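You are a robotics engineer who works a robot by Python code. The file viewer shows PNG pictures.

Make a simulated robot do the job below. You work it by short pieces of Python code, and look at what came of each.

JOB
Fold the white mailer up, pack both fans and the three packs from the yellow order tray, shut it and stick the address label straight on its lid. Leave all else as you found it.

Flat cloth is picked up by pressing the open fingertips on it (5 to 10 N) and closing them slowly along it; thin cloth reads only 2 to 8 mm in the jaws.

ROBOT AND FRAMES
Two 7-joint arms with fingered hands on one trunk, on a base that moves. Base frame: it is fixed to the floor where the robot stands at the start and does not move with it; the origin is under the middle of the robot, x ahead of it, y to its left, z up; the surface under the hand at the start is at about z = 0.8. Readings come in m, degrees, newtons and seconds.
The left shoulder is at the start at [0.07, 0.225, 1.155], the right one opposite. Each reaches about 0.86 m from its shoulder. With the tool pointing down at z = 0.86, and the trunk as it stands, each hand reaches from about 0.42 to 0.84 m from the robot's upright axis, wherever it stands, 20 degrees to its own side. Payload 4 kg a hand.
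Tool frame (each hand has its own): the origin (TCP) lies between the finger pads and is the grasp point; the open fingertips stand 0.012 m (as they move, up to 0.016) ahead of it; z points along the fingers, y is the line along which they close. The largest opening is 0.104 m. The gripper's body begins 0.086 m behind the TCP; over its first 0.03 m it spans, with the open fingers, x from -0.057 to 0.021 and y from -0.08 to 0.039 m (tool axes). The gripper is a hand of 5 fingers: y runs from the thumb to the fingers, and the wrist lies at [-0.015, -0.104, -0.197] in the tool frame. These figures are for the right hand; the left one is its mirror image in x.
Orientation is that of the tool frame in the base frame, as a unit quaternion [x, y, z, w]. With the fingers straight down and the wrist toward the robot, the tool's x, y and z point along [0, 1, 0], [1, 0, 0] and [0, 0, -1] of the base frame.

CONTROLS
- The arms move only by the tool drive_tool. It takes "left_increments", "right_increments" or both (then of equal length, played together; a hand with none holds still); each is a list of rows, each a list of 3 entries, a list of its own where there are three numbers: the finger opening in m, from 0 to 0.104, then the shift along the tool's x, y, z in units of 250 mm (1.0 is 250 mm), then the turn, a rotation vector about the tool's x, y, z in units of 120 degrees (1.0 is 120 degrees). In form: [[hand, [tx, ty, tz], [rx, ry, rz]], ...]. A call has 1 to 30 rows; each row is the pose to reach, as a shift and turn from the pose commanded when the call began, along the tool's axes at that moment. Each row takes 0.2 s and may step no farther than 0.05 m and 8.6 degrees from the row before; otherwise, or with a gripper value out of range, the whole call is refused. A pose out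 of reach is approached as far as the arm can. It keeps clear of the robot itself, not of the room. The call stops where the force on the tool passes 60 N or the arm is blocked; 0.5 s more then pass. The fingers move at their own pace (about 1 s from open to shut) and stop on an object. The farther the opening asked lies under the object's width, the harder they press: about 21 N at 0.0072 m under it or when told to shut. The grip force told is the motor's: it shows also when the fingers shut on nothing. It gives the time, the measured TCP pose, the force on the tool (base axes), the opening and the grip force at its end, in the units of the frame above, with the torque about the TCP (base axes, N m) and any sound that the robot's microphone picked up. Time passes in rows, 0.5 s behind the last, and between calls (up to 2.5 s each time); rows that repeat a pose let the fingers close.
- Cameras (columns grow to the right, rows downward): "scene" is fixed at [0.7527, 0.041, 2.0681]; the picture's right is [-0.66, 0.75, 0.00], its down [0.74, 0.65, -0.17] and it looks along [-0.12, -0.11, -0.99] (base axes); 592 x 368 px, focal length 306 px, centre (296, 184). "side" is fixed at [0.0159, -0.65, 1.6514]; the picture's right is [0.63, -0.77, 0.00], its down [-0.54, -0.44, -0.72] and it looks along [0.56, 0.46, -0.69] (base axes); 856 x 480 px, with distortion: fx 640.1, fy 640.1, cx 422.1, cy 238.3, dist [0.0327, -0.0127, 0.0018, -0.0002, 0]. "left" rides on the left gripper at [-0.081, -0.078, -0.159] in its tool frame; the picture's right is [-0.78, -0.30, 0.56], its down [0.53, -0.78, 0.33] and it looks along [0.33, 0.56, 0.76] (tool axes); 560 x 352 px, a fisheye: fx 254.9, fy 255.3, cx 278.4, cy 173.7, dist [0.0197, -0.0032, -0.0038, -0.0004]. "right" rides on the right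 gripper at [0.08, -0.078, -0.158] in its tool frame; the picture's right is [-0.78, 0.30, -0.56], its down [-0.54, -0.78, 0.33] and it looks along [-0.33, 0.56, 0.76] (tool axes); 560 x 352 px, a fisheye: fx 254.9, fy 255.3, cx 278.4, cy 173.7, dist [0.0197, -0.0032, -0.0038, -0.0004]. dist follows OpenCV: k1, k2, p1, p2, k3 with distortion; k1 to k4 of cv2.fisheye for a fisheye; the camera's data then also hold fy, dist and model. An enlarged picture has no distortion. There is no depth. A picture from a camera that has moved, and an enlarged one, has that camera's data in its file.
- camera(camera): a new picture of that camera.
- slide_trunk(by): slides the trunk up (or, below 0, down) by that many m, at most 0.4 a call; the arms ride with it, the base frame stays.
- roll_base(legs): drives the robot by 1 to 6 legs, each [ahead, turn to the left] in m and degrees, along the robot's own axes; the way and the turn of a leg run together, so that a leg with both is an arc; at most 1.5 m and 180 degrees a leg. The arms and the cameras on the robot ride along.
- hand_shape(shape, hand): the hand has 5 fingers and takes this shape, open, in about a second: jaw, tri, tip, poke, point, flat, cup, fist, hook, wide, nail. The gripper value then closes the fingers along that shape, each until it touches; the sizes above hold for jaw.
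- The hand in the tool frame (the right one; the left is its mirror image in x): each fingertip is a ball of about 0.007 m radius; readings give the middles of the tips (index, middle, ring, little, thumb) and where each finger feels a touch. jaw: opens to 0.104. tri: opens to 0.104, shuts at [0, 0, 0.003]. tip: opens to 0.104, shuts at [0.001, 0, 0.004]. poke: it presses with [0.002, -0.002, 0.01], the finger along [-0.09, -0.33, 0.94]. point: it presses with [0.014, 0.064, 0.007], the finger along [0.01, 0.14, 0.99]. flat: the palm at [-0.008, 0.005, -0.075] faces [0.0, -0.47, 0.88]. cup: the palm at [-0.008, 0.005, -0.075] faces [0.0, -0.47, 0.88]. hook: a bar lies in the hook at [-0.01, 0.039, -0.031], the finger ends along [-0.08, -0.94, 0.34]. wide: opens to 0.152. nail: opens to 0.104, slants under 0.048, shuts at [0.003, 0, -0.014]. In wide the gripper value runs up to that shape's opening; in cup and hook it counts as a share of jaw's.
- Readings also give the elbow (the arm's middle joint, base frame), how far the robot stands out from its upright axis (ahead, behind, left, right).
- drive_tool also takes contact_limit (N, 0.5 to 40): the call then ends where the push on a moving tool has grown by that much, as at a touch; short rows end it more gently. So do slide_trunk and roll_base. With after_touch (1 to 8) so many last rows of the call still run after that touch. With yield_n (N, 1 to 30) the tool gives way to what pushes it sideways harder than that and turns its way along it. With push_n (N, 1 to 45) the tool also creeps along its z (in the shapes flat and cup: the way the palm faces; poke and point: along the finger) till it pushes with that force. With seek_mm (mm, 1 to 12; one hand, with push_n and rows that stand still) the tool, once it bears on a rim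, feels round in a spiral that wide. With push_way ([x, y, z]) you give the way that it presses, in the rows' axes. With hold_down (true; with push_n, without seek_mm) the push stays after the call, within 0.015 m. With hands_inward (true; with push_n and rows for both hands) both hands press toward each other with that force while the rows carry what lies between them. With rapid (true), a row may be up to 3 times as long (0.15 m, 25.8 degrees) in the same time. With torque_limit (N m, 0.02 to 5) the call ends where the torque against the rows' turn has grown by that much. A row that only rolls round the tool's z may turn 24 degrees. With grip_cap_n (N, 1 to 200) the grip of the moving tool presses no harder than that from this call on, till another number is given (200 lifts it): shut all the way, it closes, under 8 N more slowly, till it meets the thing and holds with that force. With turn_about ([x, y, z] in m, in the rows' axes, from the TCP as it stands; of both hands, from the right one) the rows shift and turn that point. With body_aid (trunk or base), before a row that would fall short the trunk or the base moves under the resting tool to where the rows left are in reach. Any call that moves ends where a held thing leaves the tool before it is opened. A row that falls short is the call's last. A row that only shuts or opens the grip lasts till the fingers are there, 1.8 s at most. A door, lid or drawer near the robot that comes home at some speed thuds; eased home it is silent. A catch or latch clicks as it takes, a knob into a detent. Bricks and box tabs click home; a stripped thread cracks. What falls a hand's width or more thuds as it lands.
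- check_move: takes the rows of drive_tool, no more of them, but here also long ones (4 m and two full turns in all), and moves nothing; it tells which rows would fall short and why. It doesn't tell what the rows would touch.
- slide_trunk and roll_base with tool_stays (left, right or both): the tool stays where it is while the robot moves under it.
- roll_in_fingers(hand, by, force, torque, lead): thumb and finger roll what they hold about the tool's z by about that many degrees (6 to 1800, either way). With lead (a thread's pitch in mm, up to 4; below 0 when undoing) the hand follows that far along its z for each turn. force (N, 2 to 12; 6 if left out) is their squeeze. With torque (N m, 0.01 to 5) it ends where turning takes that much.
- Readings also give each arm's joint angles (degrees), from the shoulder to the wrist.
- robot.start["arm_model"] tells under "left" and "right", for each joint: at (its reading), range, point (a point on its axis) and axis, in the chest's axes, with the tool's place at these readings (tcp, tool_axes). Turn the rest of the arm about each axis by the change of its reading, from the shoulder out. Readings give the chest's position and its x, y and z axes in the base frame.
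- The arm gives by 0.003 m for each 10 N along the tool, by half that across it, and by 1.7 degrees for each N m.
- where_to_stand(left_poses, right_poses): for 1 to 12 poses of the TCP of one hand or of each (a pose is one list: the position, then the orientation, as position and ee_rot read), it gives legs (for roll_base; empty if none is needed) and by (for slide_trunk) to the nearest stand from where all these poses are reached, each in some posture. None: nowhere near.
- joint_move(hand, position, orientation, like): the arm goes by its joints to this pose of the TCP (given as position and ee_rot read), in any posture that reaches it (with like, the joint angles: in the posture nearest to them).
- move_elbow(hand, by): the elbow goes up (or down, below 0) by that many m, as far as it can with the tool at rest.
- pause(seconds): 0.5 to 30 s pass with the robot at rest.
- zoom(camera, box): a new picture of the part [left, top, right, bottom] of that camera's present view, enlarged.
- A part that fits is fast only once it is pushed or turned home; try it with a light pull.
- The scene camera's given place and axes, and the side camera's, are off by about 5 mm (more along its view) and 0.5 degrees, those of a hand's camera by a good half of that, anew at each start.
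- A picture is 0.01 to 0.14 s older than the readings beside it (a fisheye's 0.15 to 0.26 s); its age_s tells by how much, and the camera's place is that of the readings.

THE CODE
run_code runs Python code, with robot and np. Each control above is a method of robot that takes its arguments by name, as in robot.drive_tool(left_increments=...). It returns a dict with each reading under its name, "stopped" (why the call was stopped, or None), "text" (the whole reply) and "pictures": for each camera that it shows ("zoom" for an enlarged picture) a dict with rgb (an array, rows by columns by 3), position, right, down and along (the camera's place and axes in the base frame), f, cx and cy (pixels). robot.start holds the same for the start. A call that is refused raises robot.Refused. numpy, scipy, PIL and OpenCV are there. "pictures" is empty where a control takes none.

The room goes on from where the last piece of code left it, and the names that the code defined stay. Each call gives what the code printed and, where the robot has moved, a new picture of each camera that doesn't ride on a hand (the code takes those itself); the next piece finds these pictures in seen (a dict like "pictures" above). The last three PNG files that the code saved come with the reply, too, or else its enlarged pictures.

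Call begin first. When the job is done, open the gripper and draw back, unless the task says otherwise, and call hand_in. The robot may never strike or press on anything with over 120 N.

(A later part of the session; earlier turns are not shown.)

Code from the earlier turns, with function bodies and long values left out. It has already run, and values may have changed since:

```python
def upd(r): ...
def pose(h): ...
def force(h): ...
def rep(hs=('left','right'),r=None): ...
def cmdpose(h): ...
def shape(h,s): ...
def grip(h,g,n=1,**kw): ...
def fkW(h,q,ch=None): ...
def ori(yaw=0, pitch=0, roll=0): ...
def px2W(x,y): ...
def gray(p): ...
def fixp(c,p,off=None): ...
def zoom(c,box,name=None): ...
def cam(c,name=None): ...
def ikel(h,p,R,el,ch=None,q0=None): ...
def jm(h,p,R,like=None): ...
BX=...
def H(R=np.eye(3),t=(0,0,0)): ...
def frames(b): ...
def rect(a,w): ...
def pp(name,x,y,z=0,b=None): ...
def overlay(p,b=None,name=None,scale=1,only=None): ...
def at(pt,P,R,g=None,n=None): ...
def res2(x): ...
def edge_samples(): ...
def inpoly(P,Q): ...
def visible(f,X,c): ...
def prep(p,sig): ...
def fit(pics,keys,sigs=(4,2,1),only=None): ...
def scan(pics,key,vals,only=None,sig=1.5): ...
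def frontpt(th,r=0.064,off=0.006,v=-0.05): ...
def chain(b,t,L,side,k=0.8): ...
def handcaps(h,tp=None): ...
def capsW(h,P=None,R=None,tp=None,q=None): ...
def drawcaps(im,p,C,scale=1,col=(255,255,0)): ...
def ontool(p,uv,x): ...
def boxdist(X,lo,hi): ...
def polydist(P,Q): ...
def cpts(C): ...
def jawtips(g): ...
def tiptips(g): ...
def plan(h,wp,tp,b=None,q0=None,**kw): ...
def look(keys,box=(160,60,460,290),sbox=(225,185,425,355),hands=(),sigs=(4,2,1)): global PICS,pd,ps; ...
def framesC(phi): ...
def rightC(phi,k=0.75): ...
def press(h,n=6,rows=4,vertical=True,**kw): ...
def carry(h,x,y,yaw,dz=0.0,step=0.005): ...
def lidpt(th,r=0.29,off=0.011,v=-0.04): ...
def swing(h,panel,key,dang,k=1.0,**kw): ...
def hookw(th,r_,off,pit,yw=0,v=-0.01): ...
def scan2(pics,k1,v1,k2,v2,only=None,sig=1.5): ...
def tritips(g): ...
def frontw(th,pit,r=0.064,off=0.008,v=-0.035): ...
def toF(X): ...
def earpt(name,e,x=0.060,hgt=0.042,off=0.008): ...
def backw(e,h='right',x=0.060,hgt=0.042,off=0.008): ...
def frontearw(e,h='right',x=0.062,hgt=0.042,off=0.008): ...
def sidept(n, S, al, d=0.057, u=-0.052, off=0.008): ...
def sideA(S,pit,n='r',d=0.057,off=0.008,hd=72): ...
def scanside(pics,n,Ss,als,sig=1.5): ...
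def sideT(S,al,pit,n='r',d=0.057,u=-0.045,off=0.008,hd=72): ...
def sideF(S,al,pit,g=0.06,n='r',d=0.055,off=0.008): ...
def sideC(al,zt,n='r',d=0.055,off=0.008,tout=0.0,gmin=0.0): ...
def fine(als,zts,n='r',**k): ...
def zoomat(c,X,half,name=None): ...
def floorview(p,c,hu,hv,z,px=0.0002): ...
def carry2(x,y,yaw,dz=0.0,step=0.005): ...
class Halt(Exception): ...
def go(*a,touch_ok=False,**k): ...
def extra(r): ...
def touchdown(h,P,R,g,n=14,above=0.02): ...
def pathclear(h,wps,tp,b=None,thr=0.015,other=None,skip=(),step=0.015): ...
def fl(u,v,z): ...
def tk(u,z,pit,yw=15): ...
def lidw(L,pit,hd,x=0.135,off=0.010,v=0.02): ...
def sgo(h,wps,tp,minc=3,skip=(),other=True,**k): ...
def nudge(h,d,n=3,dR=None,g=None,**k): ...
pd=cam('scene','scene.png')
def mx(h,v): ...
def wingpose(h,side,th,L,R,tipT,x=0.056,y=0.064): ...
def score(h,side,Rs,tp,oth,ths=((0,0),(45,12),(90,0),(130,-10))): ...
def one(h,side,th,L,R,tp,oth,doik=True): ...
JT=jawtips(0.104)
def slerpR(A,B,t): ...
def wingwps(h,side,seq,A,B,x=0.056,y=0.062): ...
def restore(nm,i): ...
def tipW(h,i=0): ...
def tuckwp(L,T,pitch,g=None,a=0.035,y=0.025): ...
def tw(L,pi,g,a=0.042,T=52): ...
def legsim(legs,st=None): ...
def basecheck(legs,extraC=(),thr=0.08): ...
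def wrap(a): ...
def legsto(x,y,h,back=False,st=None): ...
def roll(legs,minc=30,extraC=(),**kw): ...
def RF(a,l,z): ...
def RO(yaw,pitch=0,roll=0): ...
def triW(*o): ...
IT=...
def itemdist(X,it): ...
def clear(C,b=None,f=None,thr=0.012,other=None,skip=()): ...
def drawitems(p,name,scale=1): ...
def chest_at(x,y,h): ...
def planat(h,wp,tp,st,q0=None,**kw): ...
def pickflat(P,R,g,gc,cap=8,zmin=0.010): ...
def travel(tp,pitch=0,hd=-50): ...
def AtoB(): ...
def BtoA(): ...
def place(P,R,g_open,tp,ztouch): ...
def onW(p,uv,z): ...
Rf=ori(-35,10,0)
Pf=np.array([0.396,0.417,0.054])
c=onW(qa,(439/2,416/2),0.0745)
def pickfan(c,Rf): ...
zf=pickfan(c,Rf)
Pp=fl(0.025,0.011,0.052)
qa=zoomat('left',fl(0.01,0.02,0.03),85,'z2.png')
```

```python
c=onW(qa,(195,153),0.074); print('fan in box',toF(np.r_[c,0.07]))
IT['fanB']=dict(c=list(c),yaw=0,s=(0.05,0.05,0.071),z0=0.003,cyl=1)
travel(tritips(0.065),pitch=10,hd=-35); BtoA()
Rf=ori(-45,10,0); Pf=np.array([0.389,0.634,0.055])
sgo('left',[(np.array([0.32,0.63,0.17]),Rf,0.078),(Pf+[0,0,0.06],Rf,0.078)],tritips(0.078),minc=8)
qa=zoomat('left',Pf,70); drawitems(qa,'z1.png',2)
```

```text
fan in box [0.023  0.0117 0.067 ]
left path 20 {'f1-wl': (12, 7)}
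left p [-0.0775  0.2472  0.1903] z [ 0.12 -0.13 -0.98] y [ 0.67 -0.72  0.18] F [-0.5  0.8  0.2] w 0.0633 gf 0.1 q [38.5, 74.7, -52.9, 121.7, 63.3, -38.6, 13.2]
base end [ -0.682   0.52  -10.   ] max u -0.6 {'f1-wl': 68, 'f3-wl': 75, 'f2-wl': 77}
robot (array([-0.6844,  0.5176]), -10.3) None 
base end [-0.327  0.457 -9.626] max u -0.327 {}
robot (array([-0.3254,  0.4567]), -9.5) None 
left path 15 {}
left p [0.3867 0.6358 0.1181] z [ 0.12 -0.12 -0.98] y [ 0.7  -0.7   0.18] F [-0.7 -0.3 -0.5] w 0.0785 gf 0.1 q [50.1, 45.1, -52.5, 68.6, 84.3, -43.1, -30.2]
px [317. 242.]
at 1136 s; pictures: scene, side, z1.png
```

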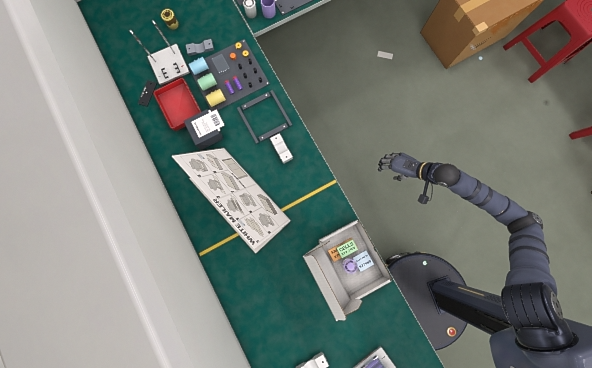

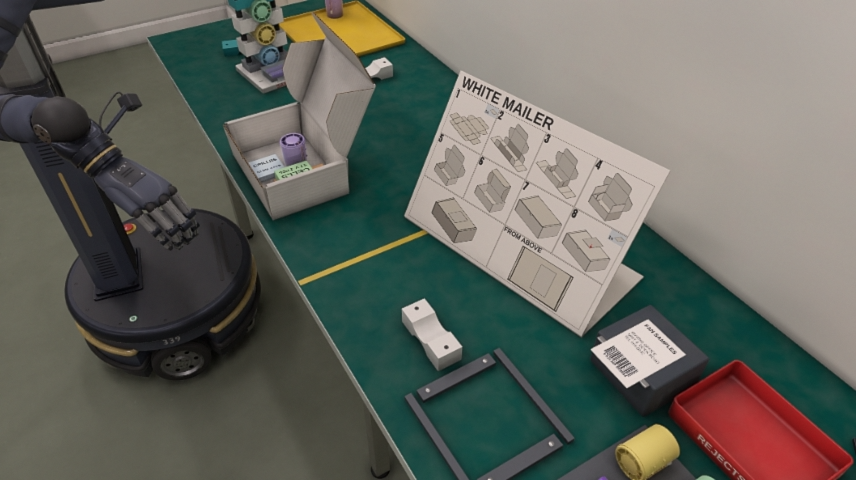

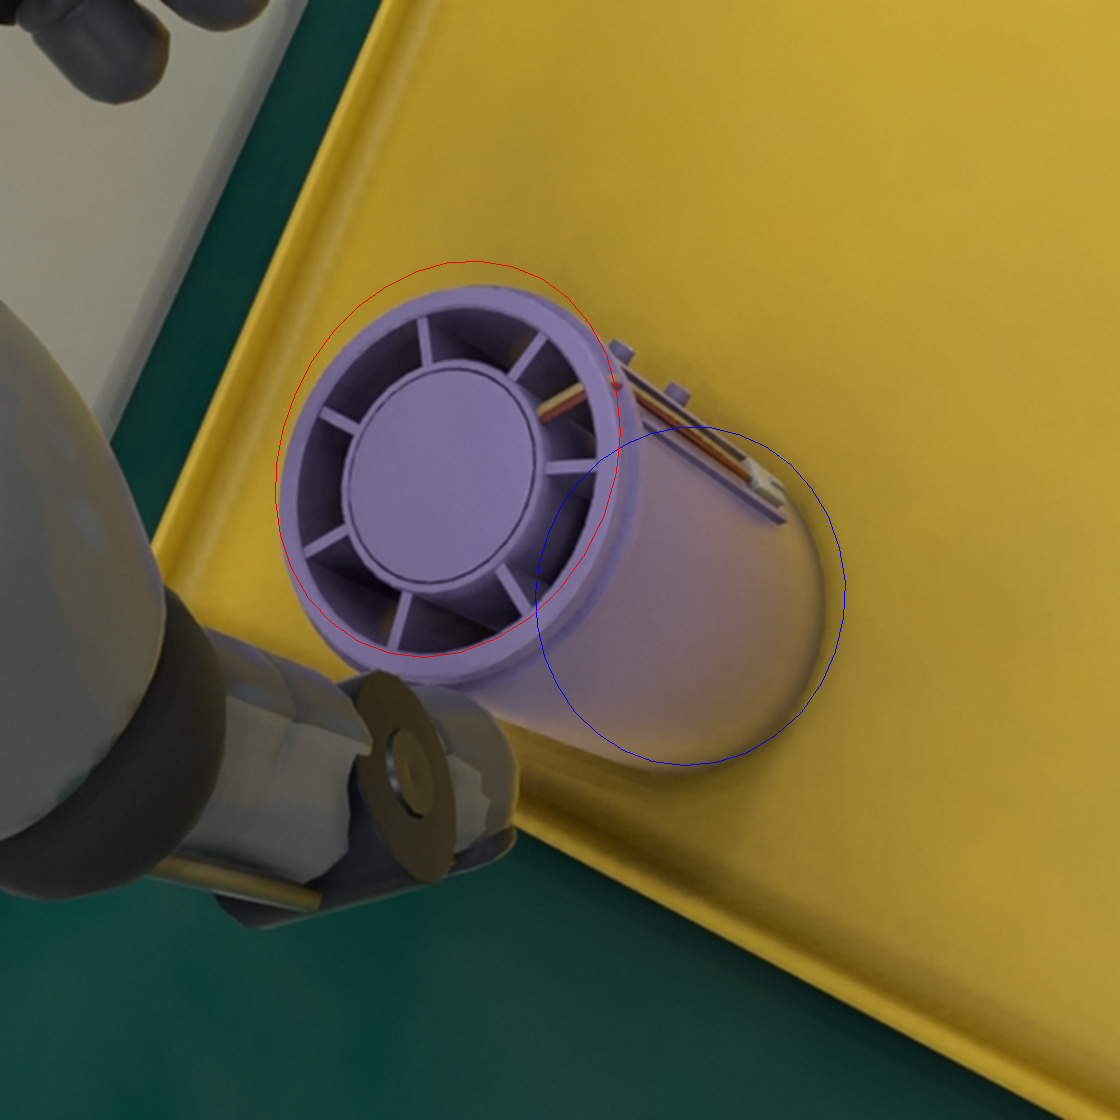

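```python
c=onW(qa,(442/2,472/2),0.0745); print(c)
zf=pickfan(c,Rf); del IT['fan1']
P,R=cmdpose('left'); sgo('left',[(np.array([0.30,0.62,0.17]),ori(-45,10),0.03)],tritips(0.05),minc=8)
cam('left','z3.png')
travel(tritips(0.05),pitch=10,hd=-35); AtoB()
look(['x','y','yaw'],box=(160,0,460,240),hands=('left',),sigs=(2,1)); drawitems(PICS[2],'z2.png',2)
Pp=fl(0.024,0.070,0.052)
for hd in(5,15): plan('left',(Pp,ori(BX['yaw']+hd,10,0)),tritips(0.06),thr=0.02,skip=('floor','table')); plan('left',(Pp+[0,0,0.11],ori(BX['yaw']+hd,10,0)),tritips(0.06),thr=0.03,skip=('floor','table'))
```

```text
[0.387  0.6364]
left p [0.3862 0.6369 0.0539] z [ 0.12 -0.12 -0.98] y [ 0.7  -0.7   0.18] F [-0.3  0.4 -0.4] w 0.0742 gf 0.1 q [46.2, 40.5, -52.3, 59.6, 88.8, -38.1, -40.7]
left_mean force: [-0.03, -0.03, 0.12] | left_touch: [[-0.0072, 0.0226, 0.0031], [0.0076, 0.0251, 0.0034], -, -, [0.0007, -0.0263, 0.0041]] | right_mean force: [0.01, 0.14, 0.17]
left p [0.3863 0.6368 0.0544] z [ 0.12 -0.12 -0.98] y [ 0.7  -0.7   0.18] F [-1.3 -0.1  0.4] w 0.0442 gf 8.9 q [46.3, 40.5, -52.4, 59.6, 88.7, -38.2, -40.7]
  > left_touch: [[-0.0065, 0.0234, 0.0033], [0.007, 0.0249, 0.0027], -, -, [-0.0009, -0.0273, 0.0033]]
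left p [0.3875 0.6363 0.1407] z [ 0.12 -0.12 -0.99] y [ 0.7  -0.7   0.17] F [-0.1 -0.4 -0.3] w 0.0442 gf 8.8 q [51.9, 46.1, -52.3, 70.3, 83.5, -45.6, -27.9]
weight [0.01, 0.15, -0.44]
left path 7 {}
  > left_touch: [[-0.0067, 0.0231, 0.0025], [0.0075, 0.0241, 0.0031], -, -, [-0.001, -0.0268, 0.0037]]
left p [0.298  0.6198 0.1679] z [ 0.12 -0.12 -0.98] y [ 0.7  -0.7   0.17] F [ 0.4 -0.7 -0.9] w 0.0446 gf 9.1 q [46.8, 59.5, -54.3, 97.8, 73.3, -42.7, -5.5]
left path 9 {}
  > left_touch: [[-0.007, 0.0234, 0.004], [0.0073, 0.0237, 0.003], -, -, [0.0003, -0.0267, 0.0037]]
left p [0.1893 0.6248 0.19  ] z [ 0.13 -0.12 -0.98] y [ 0.7  -0.7   0.18] F [0.9 0.  0.3] w 0.0445 gf 9.1 q [37.3, 75.4, -51.9, 122.9, 62.5, -38.6, 13.8]
base end [-0.661  0.513 -9.5  ] max u -0.326 {}
robot (array([-0.6572,  0.5168]), -10.0) None left_touch: [[-0.0067, 0.0227, 0.0034], [0.0077, 0.0256, 0.0028], -, -, [0.0013, -0.0265, 0.0039]]
base end [ -0.6   0.1 -12. ] max u -0.6 {'f1-wl': 77}
robot (array([-0.5951,  0.104 ]), -11.400000000000002) None left_touch: [[-0.0077, 0.0238, 0.0036], [0.0083, 0.025, 0.0028], -, -, [-0.0002, -0.0259, 0.0034]]
{'x': -0.0138, 'y': -0.0127, 'yaw': 0.2} 1090
left [0.01  0.057 0.055] q [ 40.  16. -62.  86.  -3. -80.  76.]  {'f1-B': 5, 'f1-L': 5, 'f0-B': 8, 'f0-L': 9, 'f3-Al': 10, 'f3-Il': 10, 'f2-Il': 13, 'f2-Al': 15, 'f3-Sl': 17, 'f2-eBl': 19, 'f3-eBl': 19}
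left [0.01  0.057 0.165] q [ 50.  18. -62.  97.   7. -94.  73.]  {'f1-wl': 18, 'f2-wl': 23}
left [0.01  0.057 0.055] q [ 42.  12. -65.  82.  -4. -87.  84.]  {'f0-B': 8, 'f1-B': 8, 'f1-L': 8, 'f0-L': 9, 'f3-Al': 11, 'f2-Il': 11, 'f3-Il': 11, 'f1-wl': 13, 'f2-Al': 13, 'f2-eBl': 17, 'f3-Sl': 17, 'f1-Il': 17, 'f3-eBl': 20, 'f2-Sl': 20}
left [0.01  0.057 0.165] q [  52.   15.  -63.   93.    5. -101.   80.]  {'f1-wl': 11, 'f2-wl': 26}
at 1160 s; pictures: scene, side, z3.png, z1.png, z2.png
```

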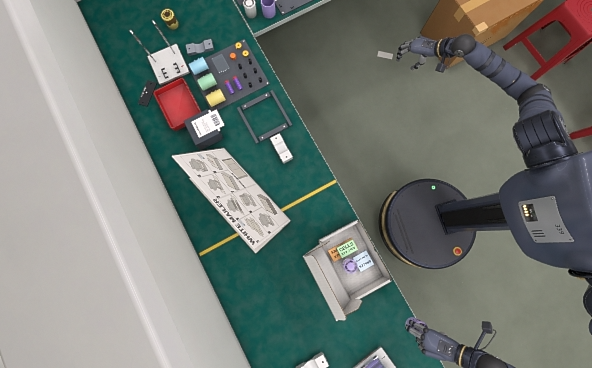

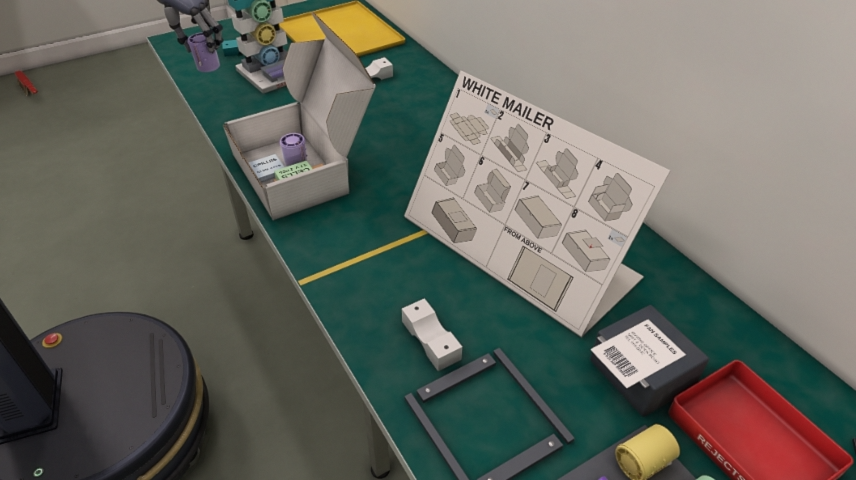

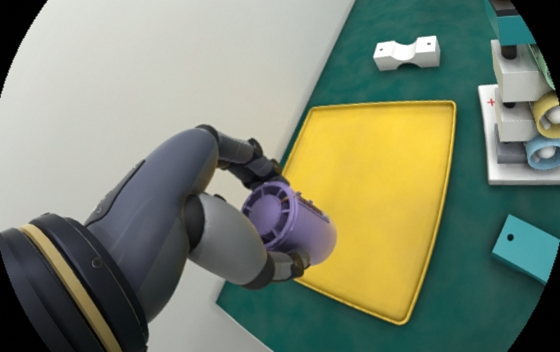

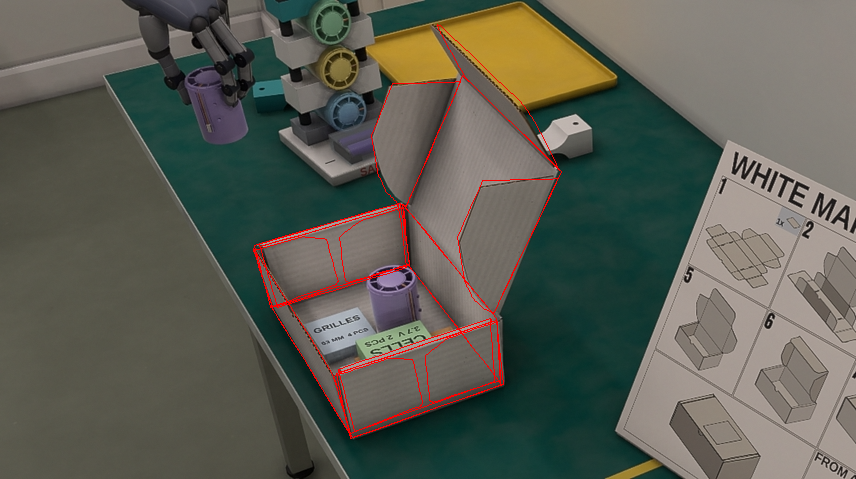

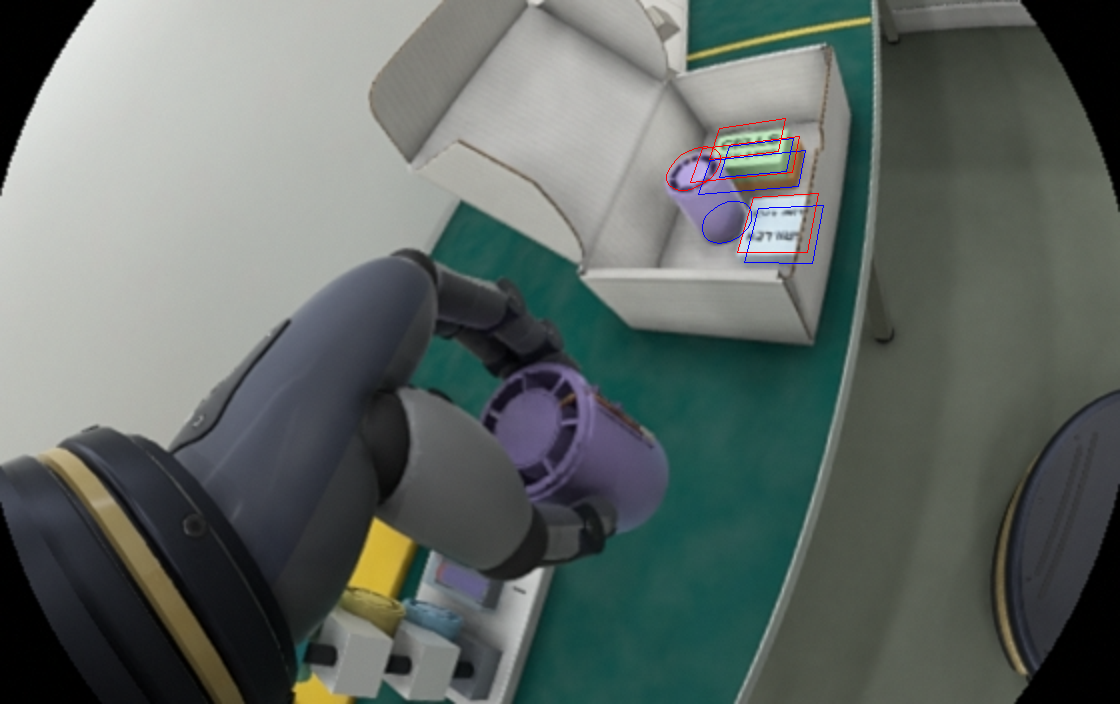

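```python
Pp=fl(0.025,0.071,0.052)
place(Pp,ori(BX['yaw']+2,10,0),0.062,tritips(0.05),zf-0.0005)
P,R=cmdpose('left')
sgo('left',[(np.array([-0.04,0.05,0.16]),R,0.062)],tritips(0.062),minc=3)
qa=zoomat('left',fl(0.0,0.02,0.03),90,'z2.png'); zoomat('side',fl(0,0,0.05),75,'z3.png')
```

```text
left path 22 {}
  > left_touch: [[-0.0072, 0.0226, 0.0027], [0.0088, 0.0256, 0.0029], -, -, [0.0007, -0.0256, 0.0038]]
left p [0.0108 0.057  0.1139] z [ 0.17  0.   -0.98] y [0.98 0.03 0.17] F [ 0.8 -0.3 -0.4] w 0.0442 gf 8.5 q [42.7, 17.6, -59.1, 93.5, 1.1, -84.8, 69.1]
  > left_touch: [[-0.0074, 0.0234, 0.003], [0.0066, 0.0244, 0.0023], -, -, [-0.0007, -0.0268, 0.0042]] | stopped in row 7 (left hand): the force on the tool changed by as much as was asked; the commanded pose now lies on the row's line, as far along as the tool got
  STOPPED stopped in row 7 (left hand): the force on the tool changed by as much as was asked; the commanded pose now lies on the row's line, as far along as the tool got
left p [0.0105 0.0583 0.0537] z [ 0.17  0.01 -0.99] y [0.98 0.04 0.17] F [-0.   0.3  1.5] w 0.0447 gf 9.7 q [39.2, 16.7, -61.3, 86.4, -2.6, -77.2, 72.7]
left_mean force: [0.25, -0.36, 0.33] | right_mean force: [-0.14, 0.07, 0.14]
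left p [0.0108 0.0595 0.1353] z [ 0.17  0.01 -0.99] y [0.98 0.04 0.17] F [ 0.2 -0.   0. ] w 0.0614 gf 0.0 q [44.1, 17.7, -57.8, 95.7, 2.5, -88.0, 67.7]
left path 4 {}
left p [-0.0406  0.0499  0.1601] z [ 0.17  0.01 -0.98] y [0.98 0.04 0.17] F [-1.2 -0.2 -0.8] w 0.0614 gf 0.1 q [42.3, 16.7, -58.7, 105.6, 0.3, -97.8, 69.0]
px [372. 221.]
px [284. 154.]
at 1173 s; pictures: scene, side, z1.png, z2.png, z3.png
```

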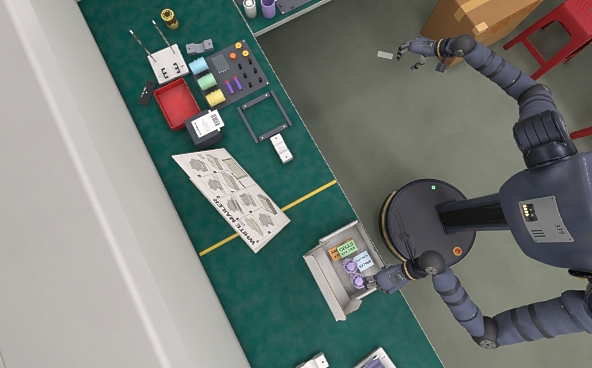

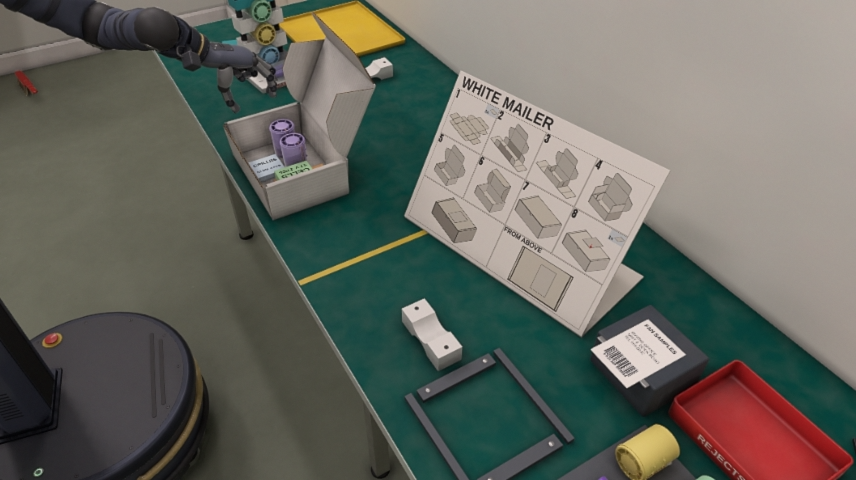

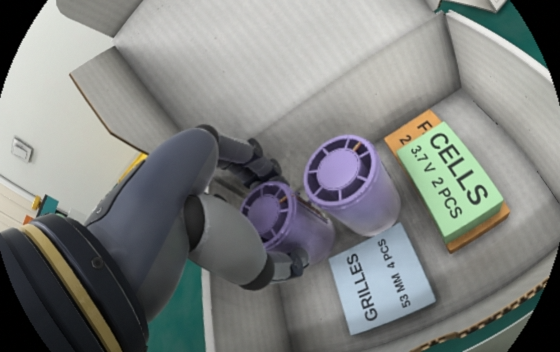

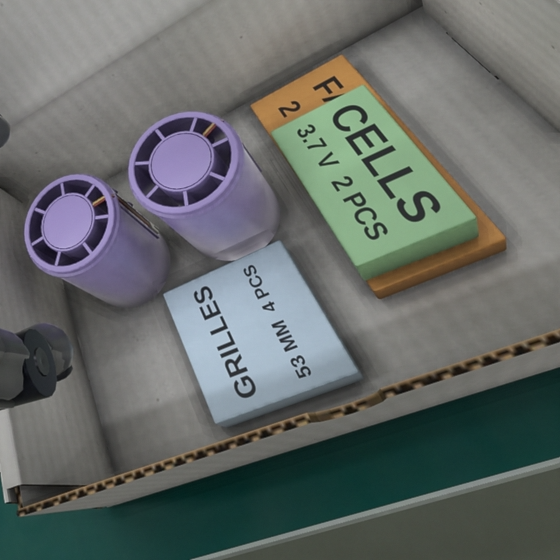

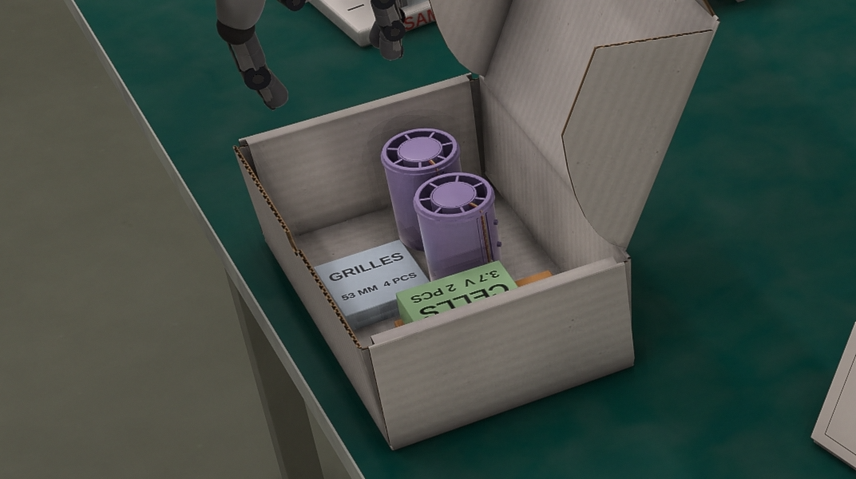

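```python
zoomat('left',fl(0.0,-0.117,0.005),40,'z1.png'); zoomat('side',fl(-0.02,0.117,0.005),22,'z2.png'); zoomat('left',fl(-0.04,0.117,0.005),35,'z3.png')
```

```text
px [474. 170.]
px [260. 146.]
px [320. 288.]
at 1173 s; pictures: z1.png, z2.png, z3.png
```

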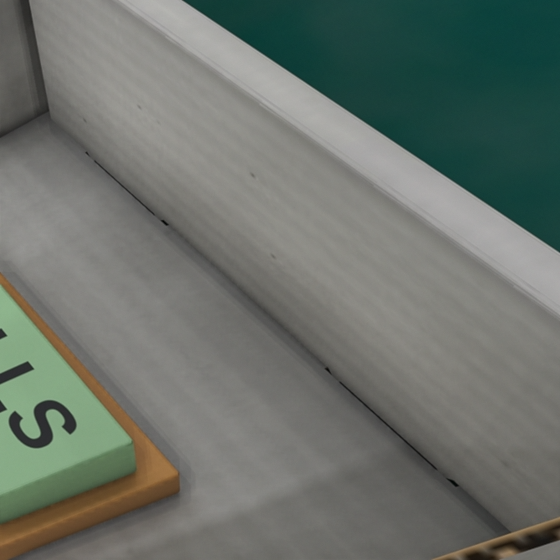

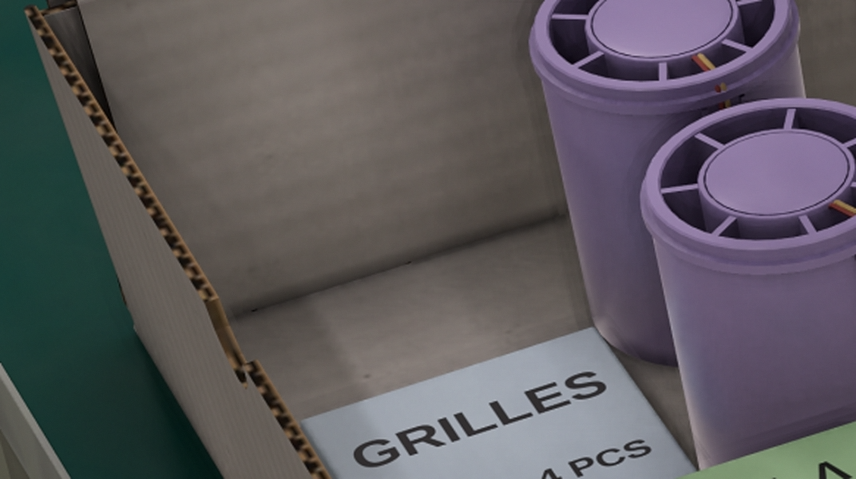

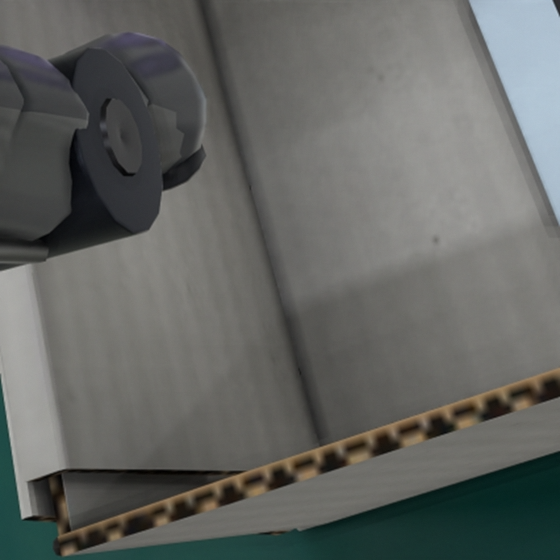

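```python
IT['fanB2']=dict(c=list(fl(0.024,0.072,0)[:2]),yaw=0,s=(0.05,0.05,0.071),z0=0.003,cyl=1)
sgo('left',[(np.array([-0.07,0.12,0.18]),ori(-25,5),0.07),(np.array([-0.06,0.24,0.19]),ori(-60,0),0.07)],tritips(0.07),minc=8)
shape('left','jaw')
wr_=[(RF(0.30,-0.64,0.14),RO(-36,8,5),0.06),(RF(0.44,-0.50,0.17),RO(-8,8,5),0.08),(RF(0.50,-0.30,0.22),RO(10,8,3),0.104),(np.array([-0.09,-0.14,0.30]),ori(0,10),0.104)]
sgo('right',wr_,JT,minc=20,step=0.035)
look(['x','y','yaw','B','F','L','T','wl','wr'],box=(160,0,460,240),hands=('left','right'),sigs=(2,1)); overlay(PICS[2],name='z2.png',scale=2); overlay(PICS[3],name='z3.png',scale=2)
MID=JT[1]
def lidwp(L,T,pi,a=0.05,off=0.0,y=0.0):
    b={**BX,'L':L,'T':T}; return at(MID,pp('T',a,y,-0.010-off,b),ori(BX['yaw'],pi),0.104),b
SEQ=[(BX['L'],53,5),(-10,62,5),(10,70,5),(30,74,8),(45,76,14),(55,80,20),(62,92,26),(64,101,30),(72,100,32)]
for L,T,pi in SEQ:
    wp,b=lidwp(L,T,pi); plan('right',wp,JT,b,thr=0.02)
```

```text
left path 15 {}
left p [-0.0597  0.2404  0.1887] z [ 0. -0. -1.] y [ 0.5  -0.87  0.  ] F [ 0.2 -0.2 -0.3] w 0.0696 gf 0.0 q [42.1, 61.8, -45.9, 111.5, 76.7, -60.5, -9.8]
right path 52 {}
right p [-0.0919 -0.1395  0.3014] z [ 0.17 -0.01 -0.98] y [0.98 0.01 0.17] F [-0.9 -0.4  0. ] w 0.0974 gf 0.1 q [45.1, 30.7, -32.3, 122.3, 31.4, -96.7, 35.4]
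{'x': -0.0143, 'y': -0.0127, 'yaw': 0.0, 'B': 86.8, 'F': 87.9, 'L': -26.5, 'T': 52.8, 'wl': 91.0, 'wr': 88.2} 1697
right [ 0.081 -0.002  0.272] q [ 63.   1. -45.  72.  21. -82.  33.]  {'f0-T': 0, 'f1-T': 0, 'f2-T': 1, 'f3-T': 4}
right [ 0.018 -0.002  0.279] q [ 58.   6. -46.  90.  21. -92.  38.]  {'f0-T': 0, 'f1-T': 0, 'f2-T': 3, 'f3-T': 13}
right [-0.052 -0.002  0.263] q [  51.   10.  -47.  107.   19. -100.   43.]  {'f0-T': 0, 'f1-T': 0, 'f2-T': 4, 'f3-T': 18}
right [-0.11  -0.002  0.223] q [ 40.  15. -51. 120.  11. -99.  47.]  {'f0-T': 0, 'f1-T': 0, 'f2-T': 4, 'f3-T': 19}
right [-0.142 -0.002  0.179] q [ 30.  20. -56. 126.  -2. -91.  50.]  {'f0-T': 0, 'f1-T': 0, 'f2-T': 4, 'f3-T': 18}
right [-0.154 -0.002  0.141] q [ 21.  23. -59. 126. -15. -80.  54.]  {'f0-T': 0, 'f1-T': 0, 'f2-T': 4, 'f3-T': 18}
right [-0.152 -0.002  0.106] q [ 15.  25. -61. 121. -27. -69.  60.]  {'f0-T': 0, 'f1-T': 0, 'f2-T': 3, 'f3-T': 16}
right [-0.146 -0.002  0.092] q [ 14.  25. -62. 117. -34. -64.  65.]  {'f0-T': 0, 'f1-T': 0, 'f2-T': 3, 'f3-T': 14}
right [-0.149 -0.002  0.067] q [ 13.  26. -65. 113. -40. -60.  72.]  {'f0-T': 0, 'f1-T': 0, 'f2-T': 3, 'f0-F': 4, 'f1-F': 4, 'f2-F': 8, 'f3-T': 13}
at 1185 s; pictures: scene, side, z1.png, z2.png, z3.png
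```

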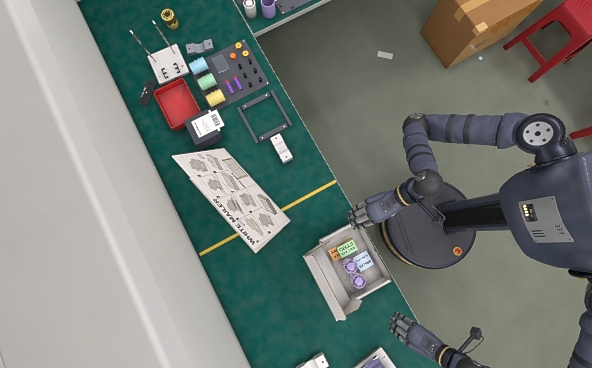

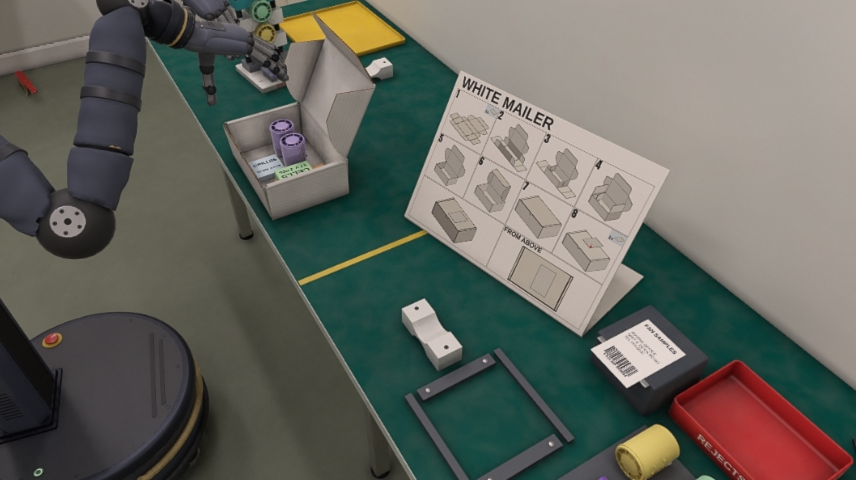

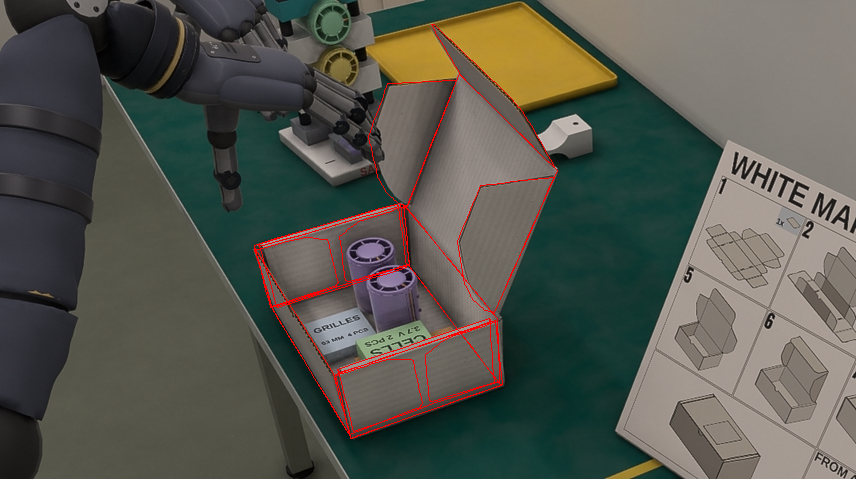

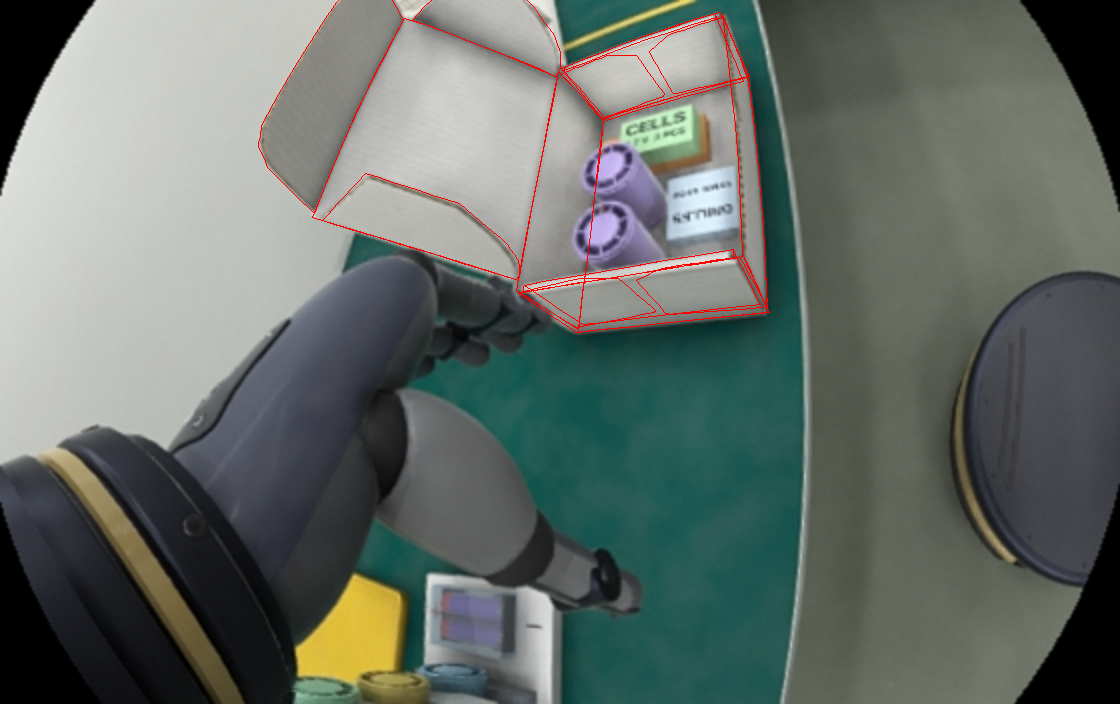

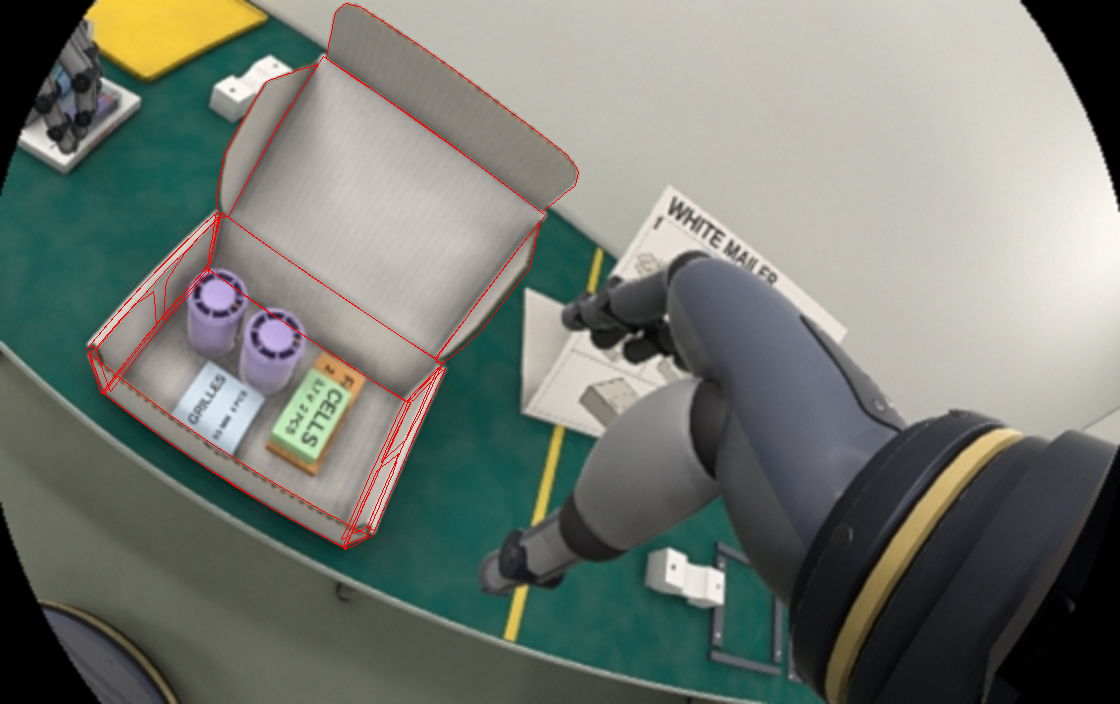

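```python
wp0,_=lidwp(BX['L'],53,5,off=0.014)
w=[(np.array([0.0,-0.06,0.345]),ori(0,6),0.104),(wp0[0]+[-0.008,0,0.062],wp0[1],0.104),wp0]
sgo('right',w,JT,minc=4,step=0.02)
for L,T,pi in [(-26,54,5),(-18,58,5),(-10,62,5),(0,66,5),(10,70,5),(20,72,6),(30,74,8)]:
    wp,b=lidwp(L,T,pi,a=0.048); r=go(right=[wp],step=0.01,quiet=True); print(L,force('right').round(1),extra(r)[:150])
BX.update(L=30,T=74)
look([],box=(160,0,460,240),hands=('left','right')); scan2(PICS,'L',np.arange(16,44,2.),'T',np.arange(58,90,2.),only=['L','T','wl','wr']); overlay(pd,name='z1.png'); overlay(PICS[2],name='z2.png',scale=2); overlay(PICS[3],name='z3.png',scale=2)
```

```text
right path 21 {}
right p [ 0.0958 -0.0023  0.2765] z [ 0.09  0.   -1.  ] y [ 1.   -0.    0.09] F [-0.5 -0.5  0. ] w 0.0974 gf 0.1 q [68.0, 1.7, -50.9, 66.8, 26.8, -78.2, 35.9]
-26 [-0.1 -0.6  0.8] 
-18 [0.9 0.1 0.7] right_touch: [[0.0064, 0.0514, 0.0059], -, -, -, -]
-10 [ 0.7 -0.4  0.5] 
0 [-0.1  0.6  0.5] right_touch: [-, [-0.0102, 0.056, 0.0094], -, -, -]
10 [1.  0.1 0.7] right_touch: [-, [-0.0103, 0.0567, 0.0098], -, -, -]
20 [-0.5 -0.4  1.7] right_touch: [-, [-0.0112, 0.0606, 0.0115], -, -, -]
30 [-0.5 -0.2  1.3] right_touch: [-, [-0.01, 0.0618, 0.0113], -, -, -]
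L T (np.float64(430.16251635662604), np.float64(30.0), np.float64(70.0))
at 1203 s; pictures: scene, side, z1.png, z2.png, z3.png
```

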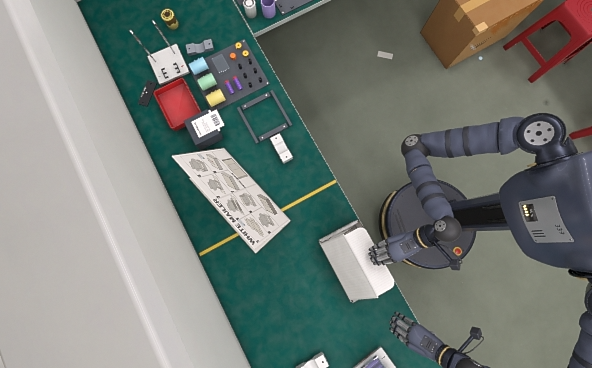

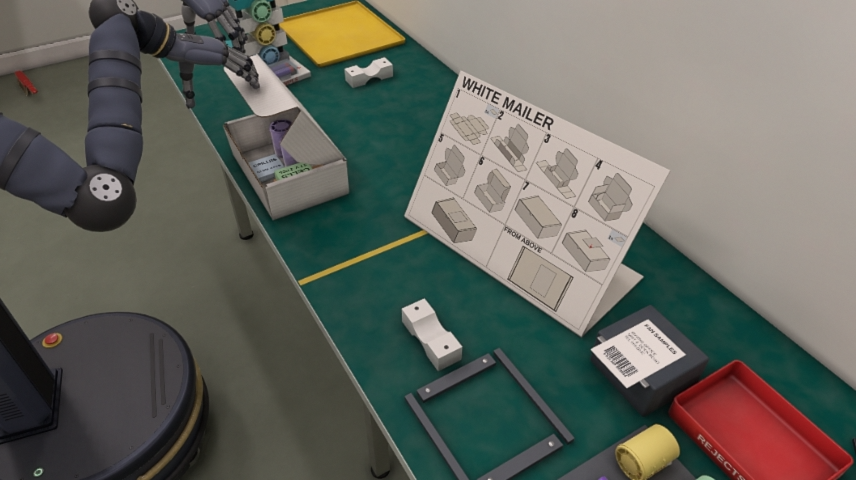

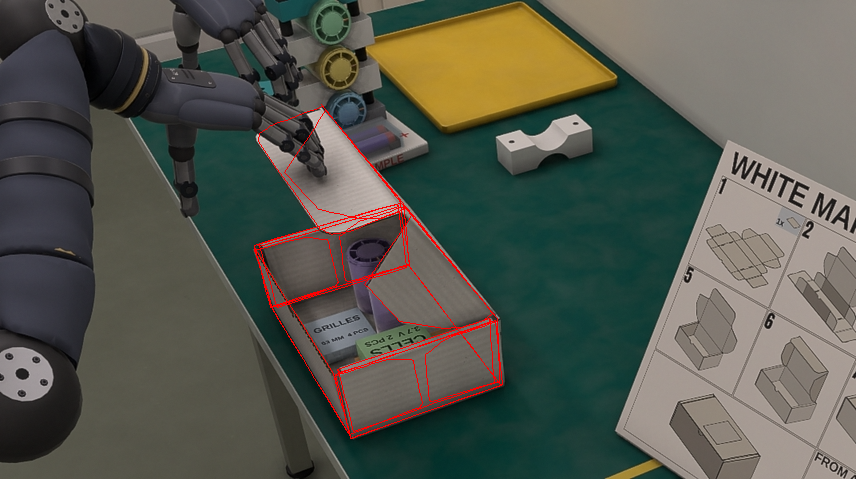

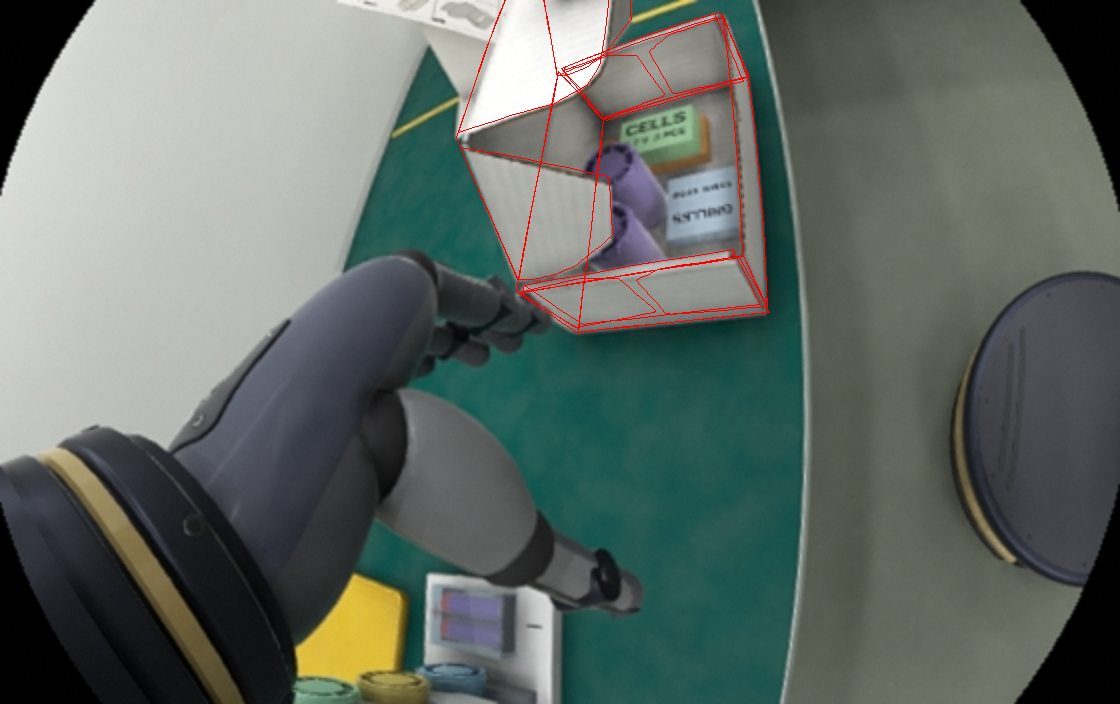

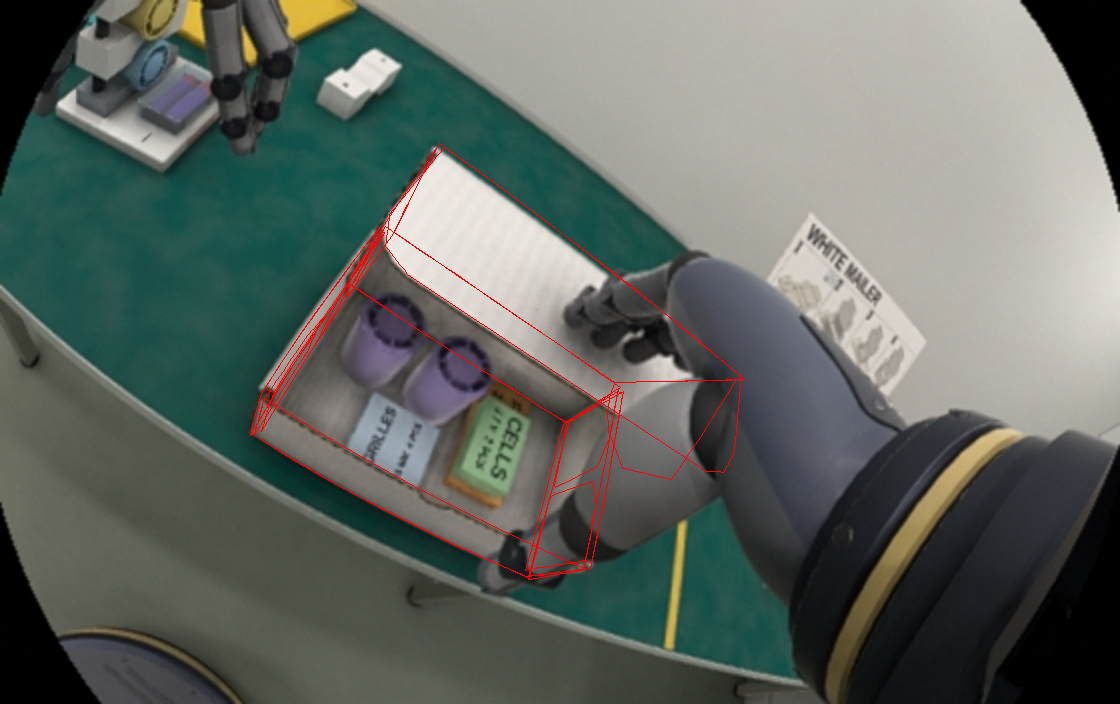

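```python
def fingerloc():
    return (np.linalg.inv(frames(BX)['T'])@np.r_[tipW('right',1),1])[:3].round(4)
print(fingerloc())
for L,T,pi in [(37,74,10),(44,75,13),(50,76,16),(56,78,19)]:
    wp,b=lidwp(L,T,pi,a=0.047); r=go(right=[wp],step=0.006,quiet=True); print(L,force('right').round(1),extra(r)[:150])
BX.update(L=56,T=76)
look([],box=(160,60,460,260),hands=('left','right')); scan2(PICS,'L',np.arange(40,66,2.),'T',np.arange(62,96,2.),only=['L','T','wl','wr']); fit(PICS,['x','y','yaw','L','T'],(2,1)); print(fingerloc()); overlay(pd,name='z1.png'); overlay(PICS[2],name='z2.png',scale=2); overlay(PICS[3],name='z3.png',scale=2)
```

```text
[ 0.0486 -0.0022 -0.0087]
37 [-0.3 -0.6  1.6] right_touch: [-, [-0.0084, 0.0625, 0.0119], -, -, -]
44 [-1.   0.7  0.9] right_touch: [-, [-0.0082, 0.0623, 0.0117], -, -, -]
50 [-0.6 -0.4  2.1] right_touch: [-, [-0.0095, 0.0604, 0.0121], -, -, -]
56 [-0.9 -0.4  1.1] right_touch: [-, [-0.0087, 0.0629, 0.0104], -, -, -]
L T (np.float64(473.7245757048278), np.float64(58.0), np.float64(68.0))
{'x': -0.0124, 'y': -0.0122, 'yaw': -0.1, 'L': 58.0, 'T': 67.9} 1129
[ 0.0436  0.0009 -0.0075]
at 1213 s; pictures: scene, side, z1.png, z2.png, z3.png
```

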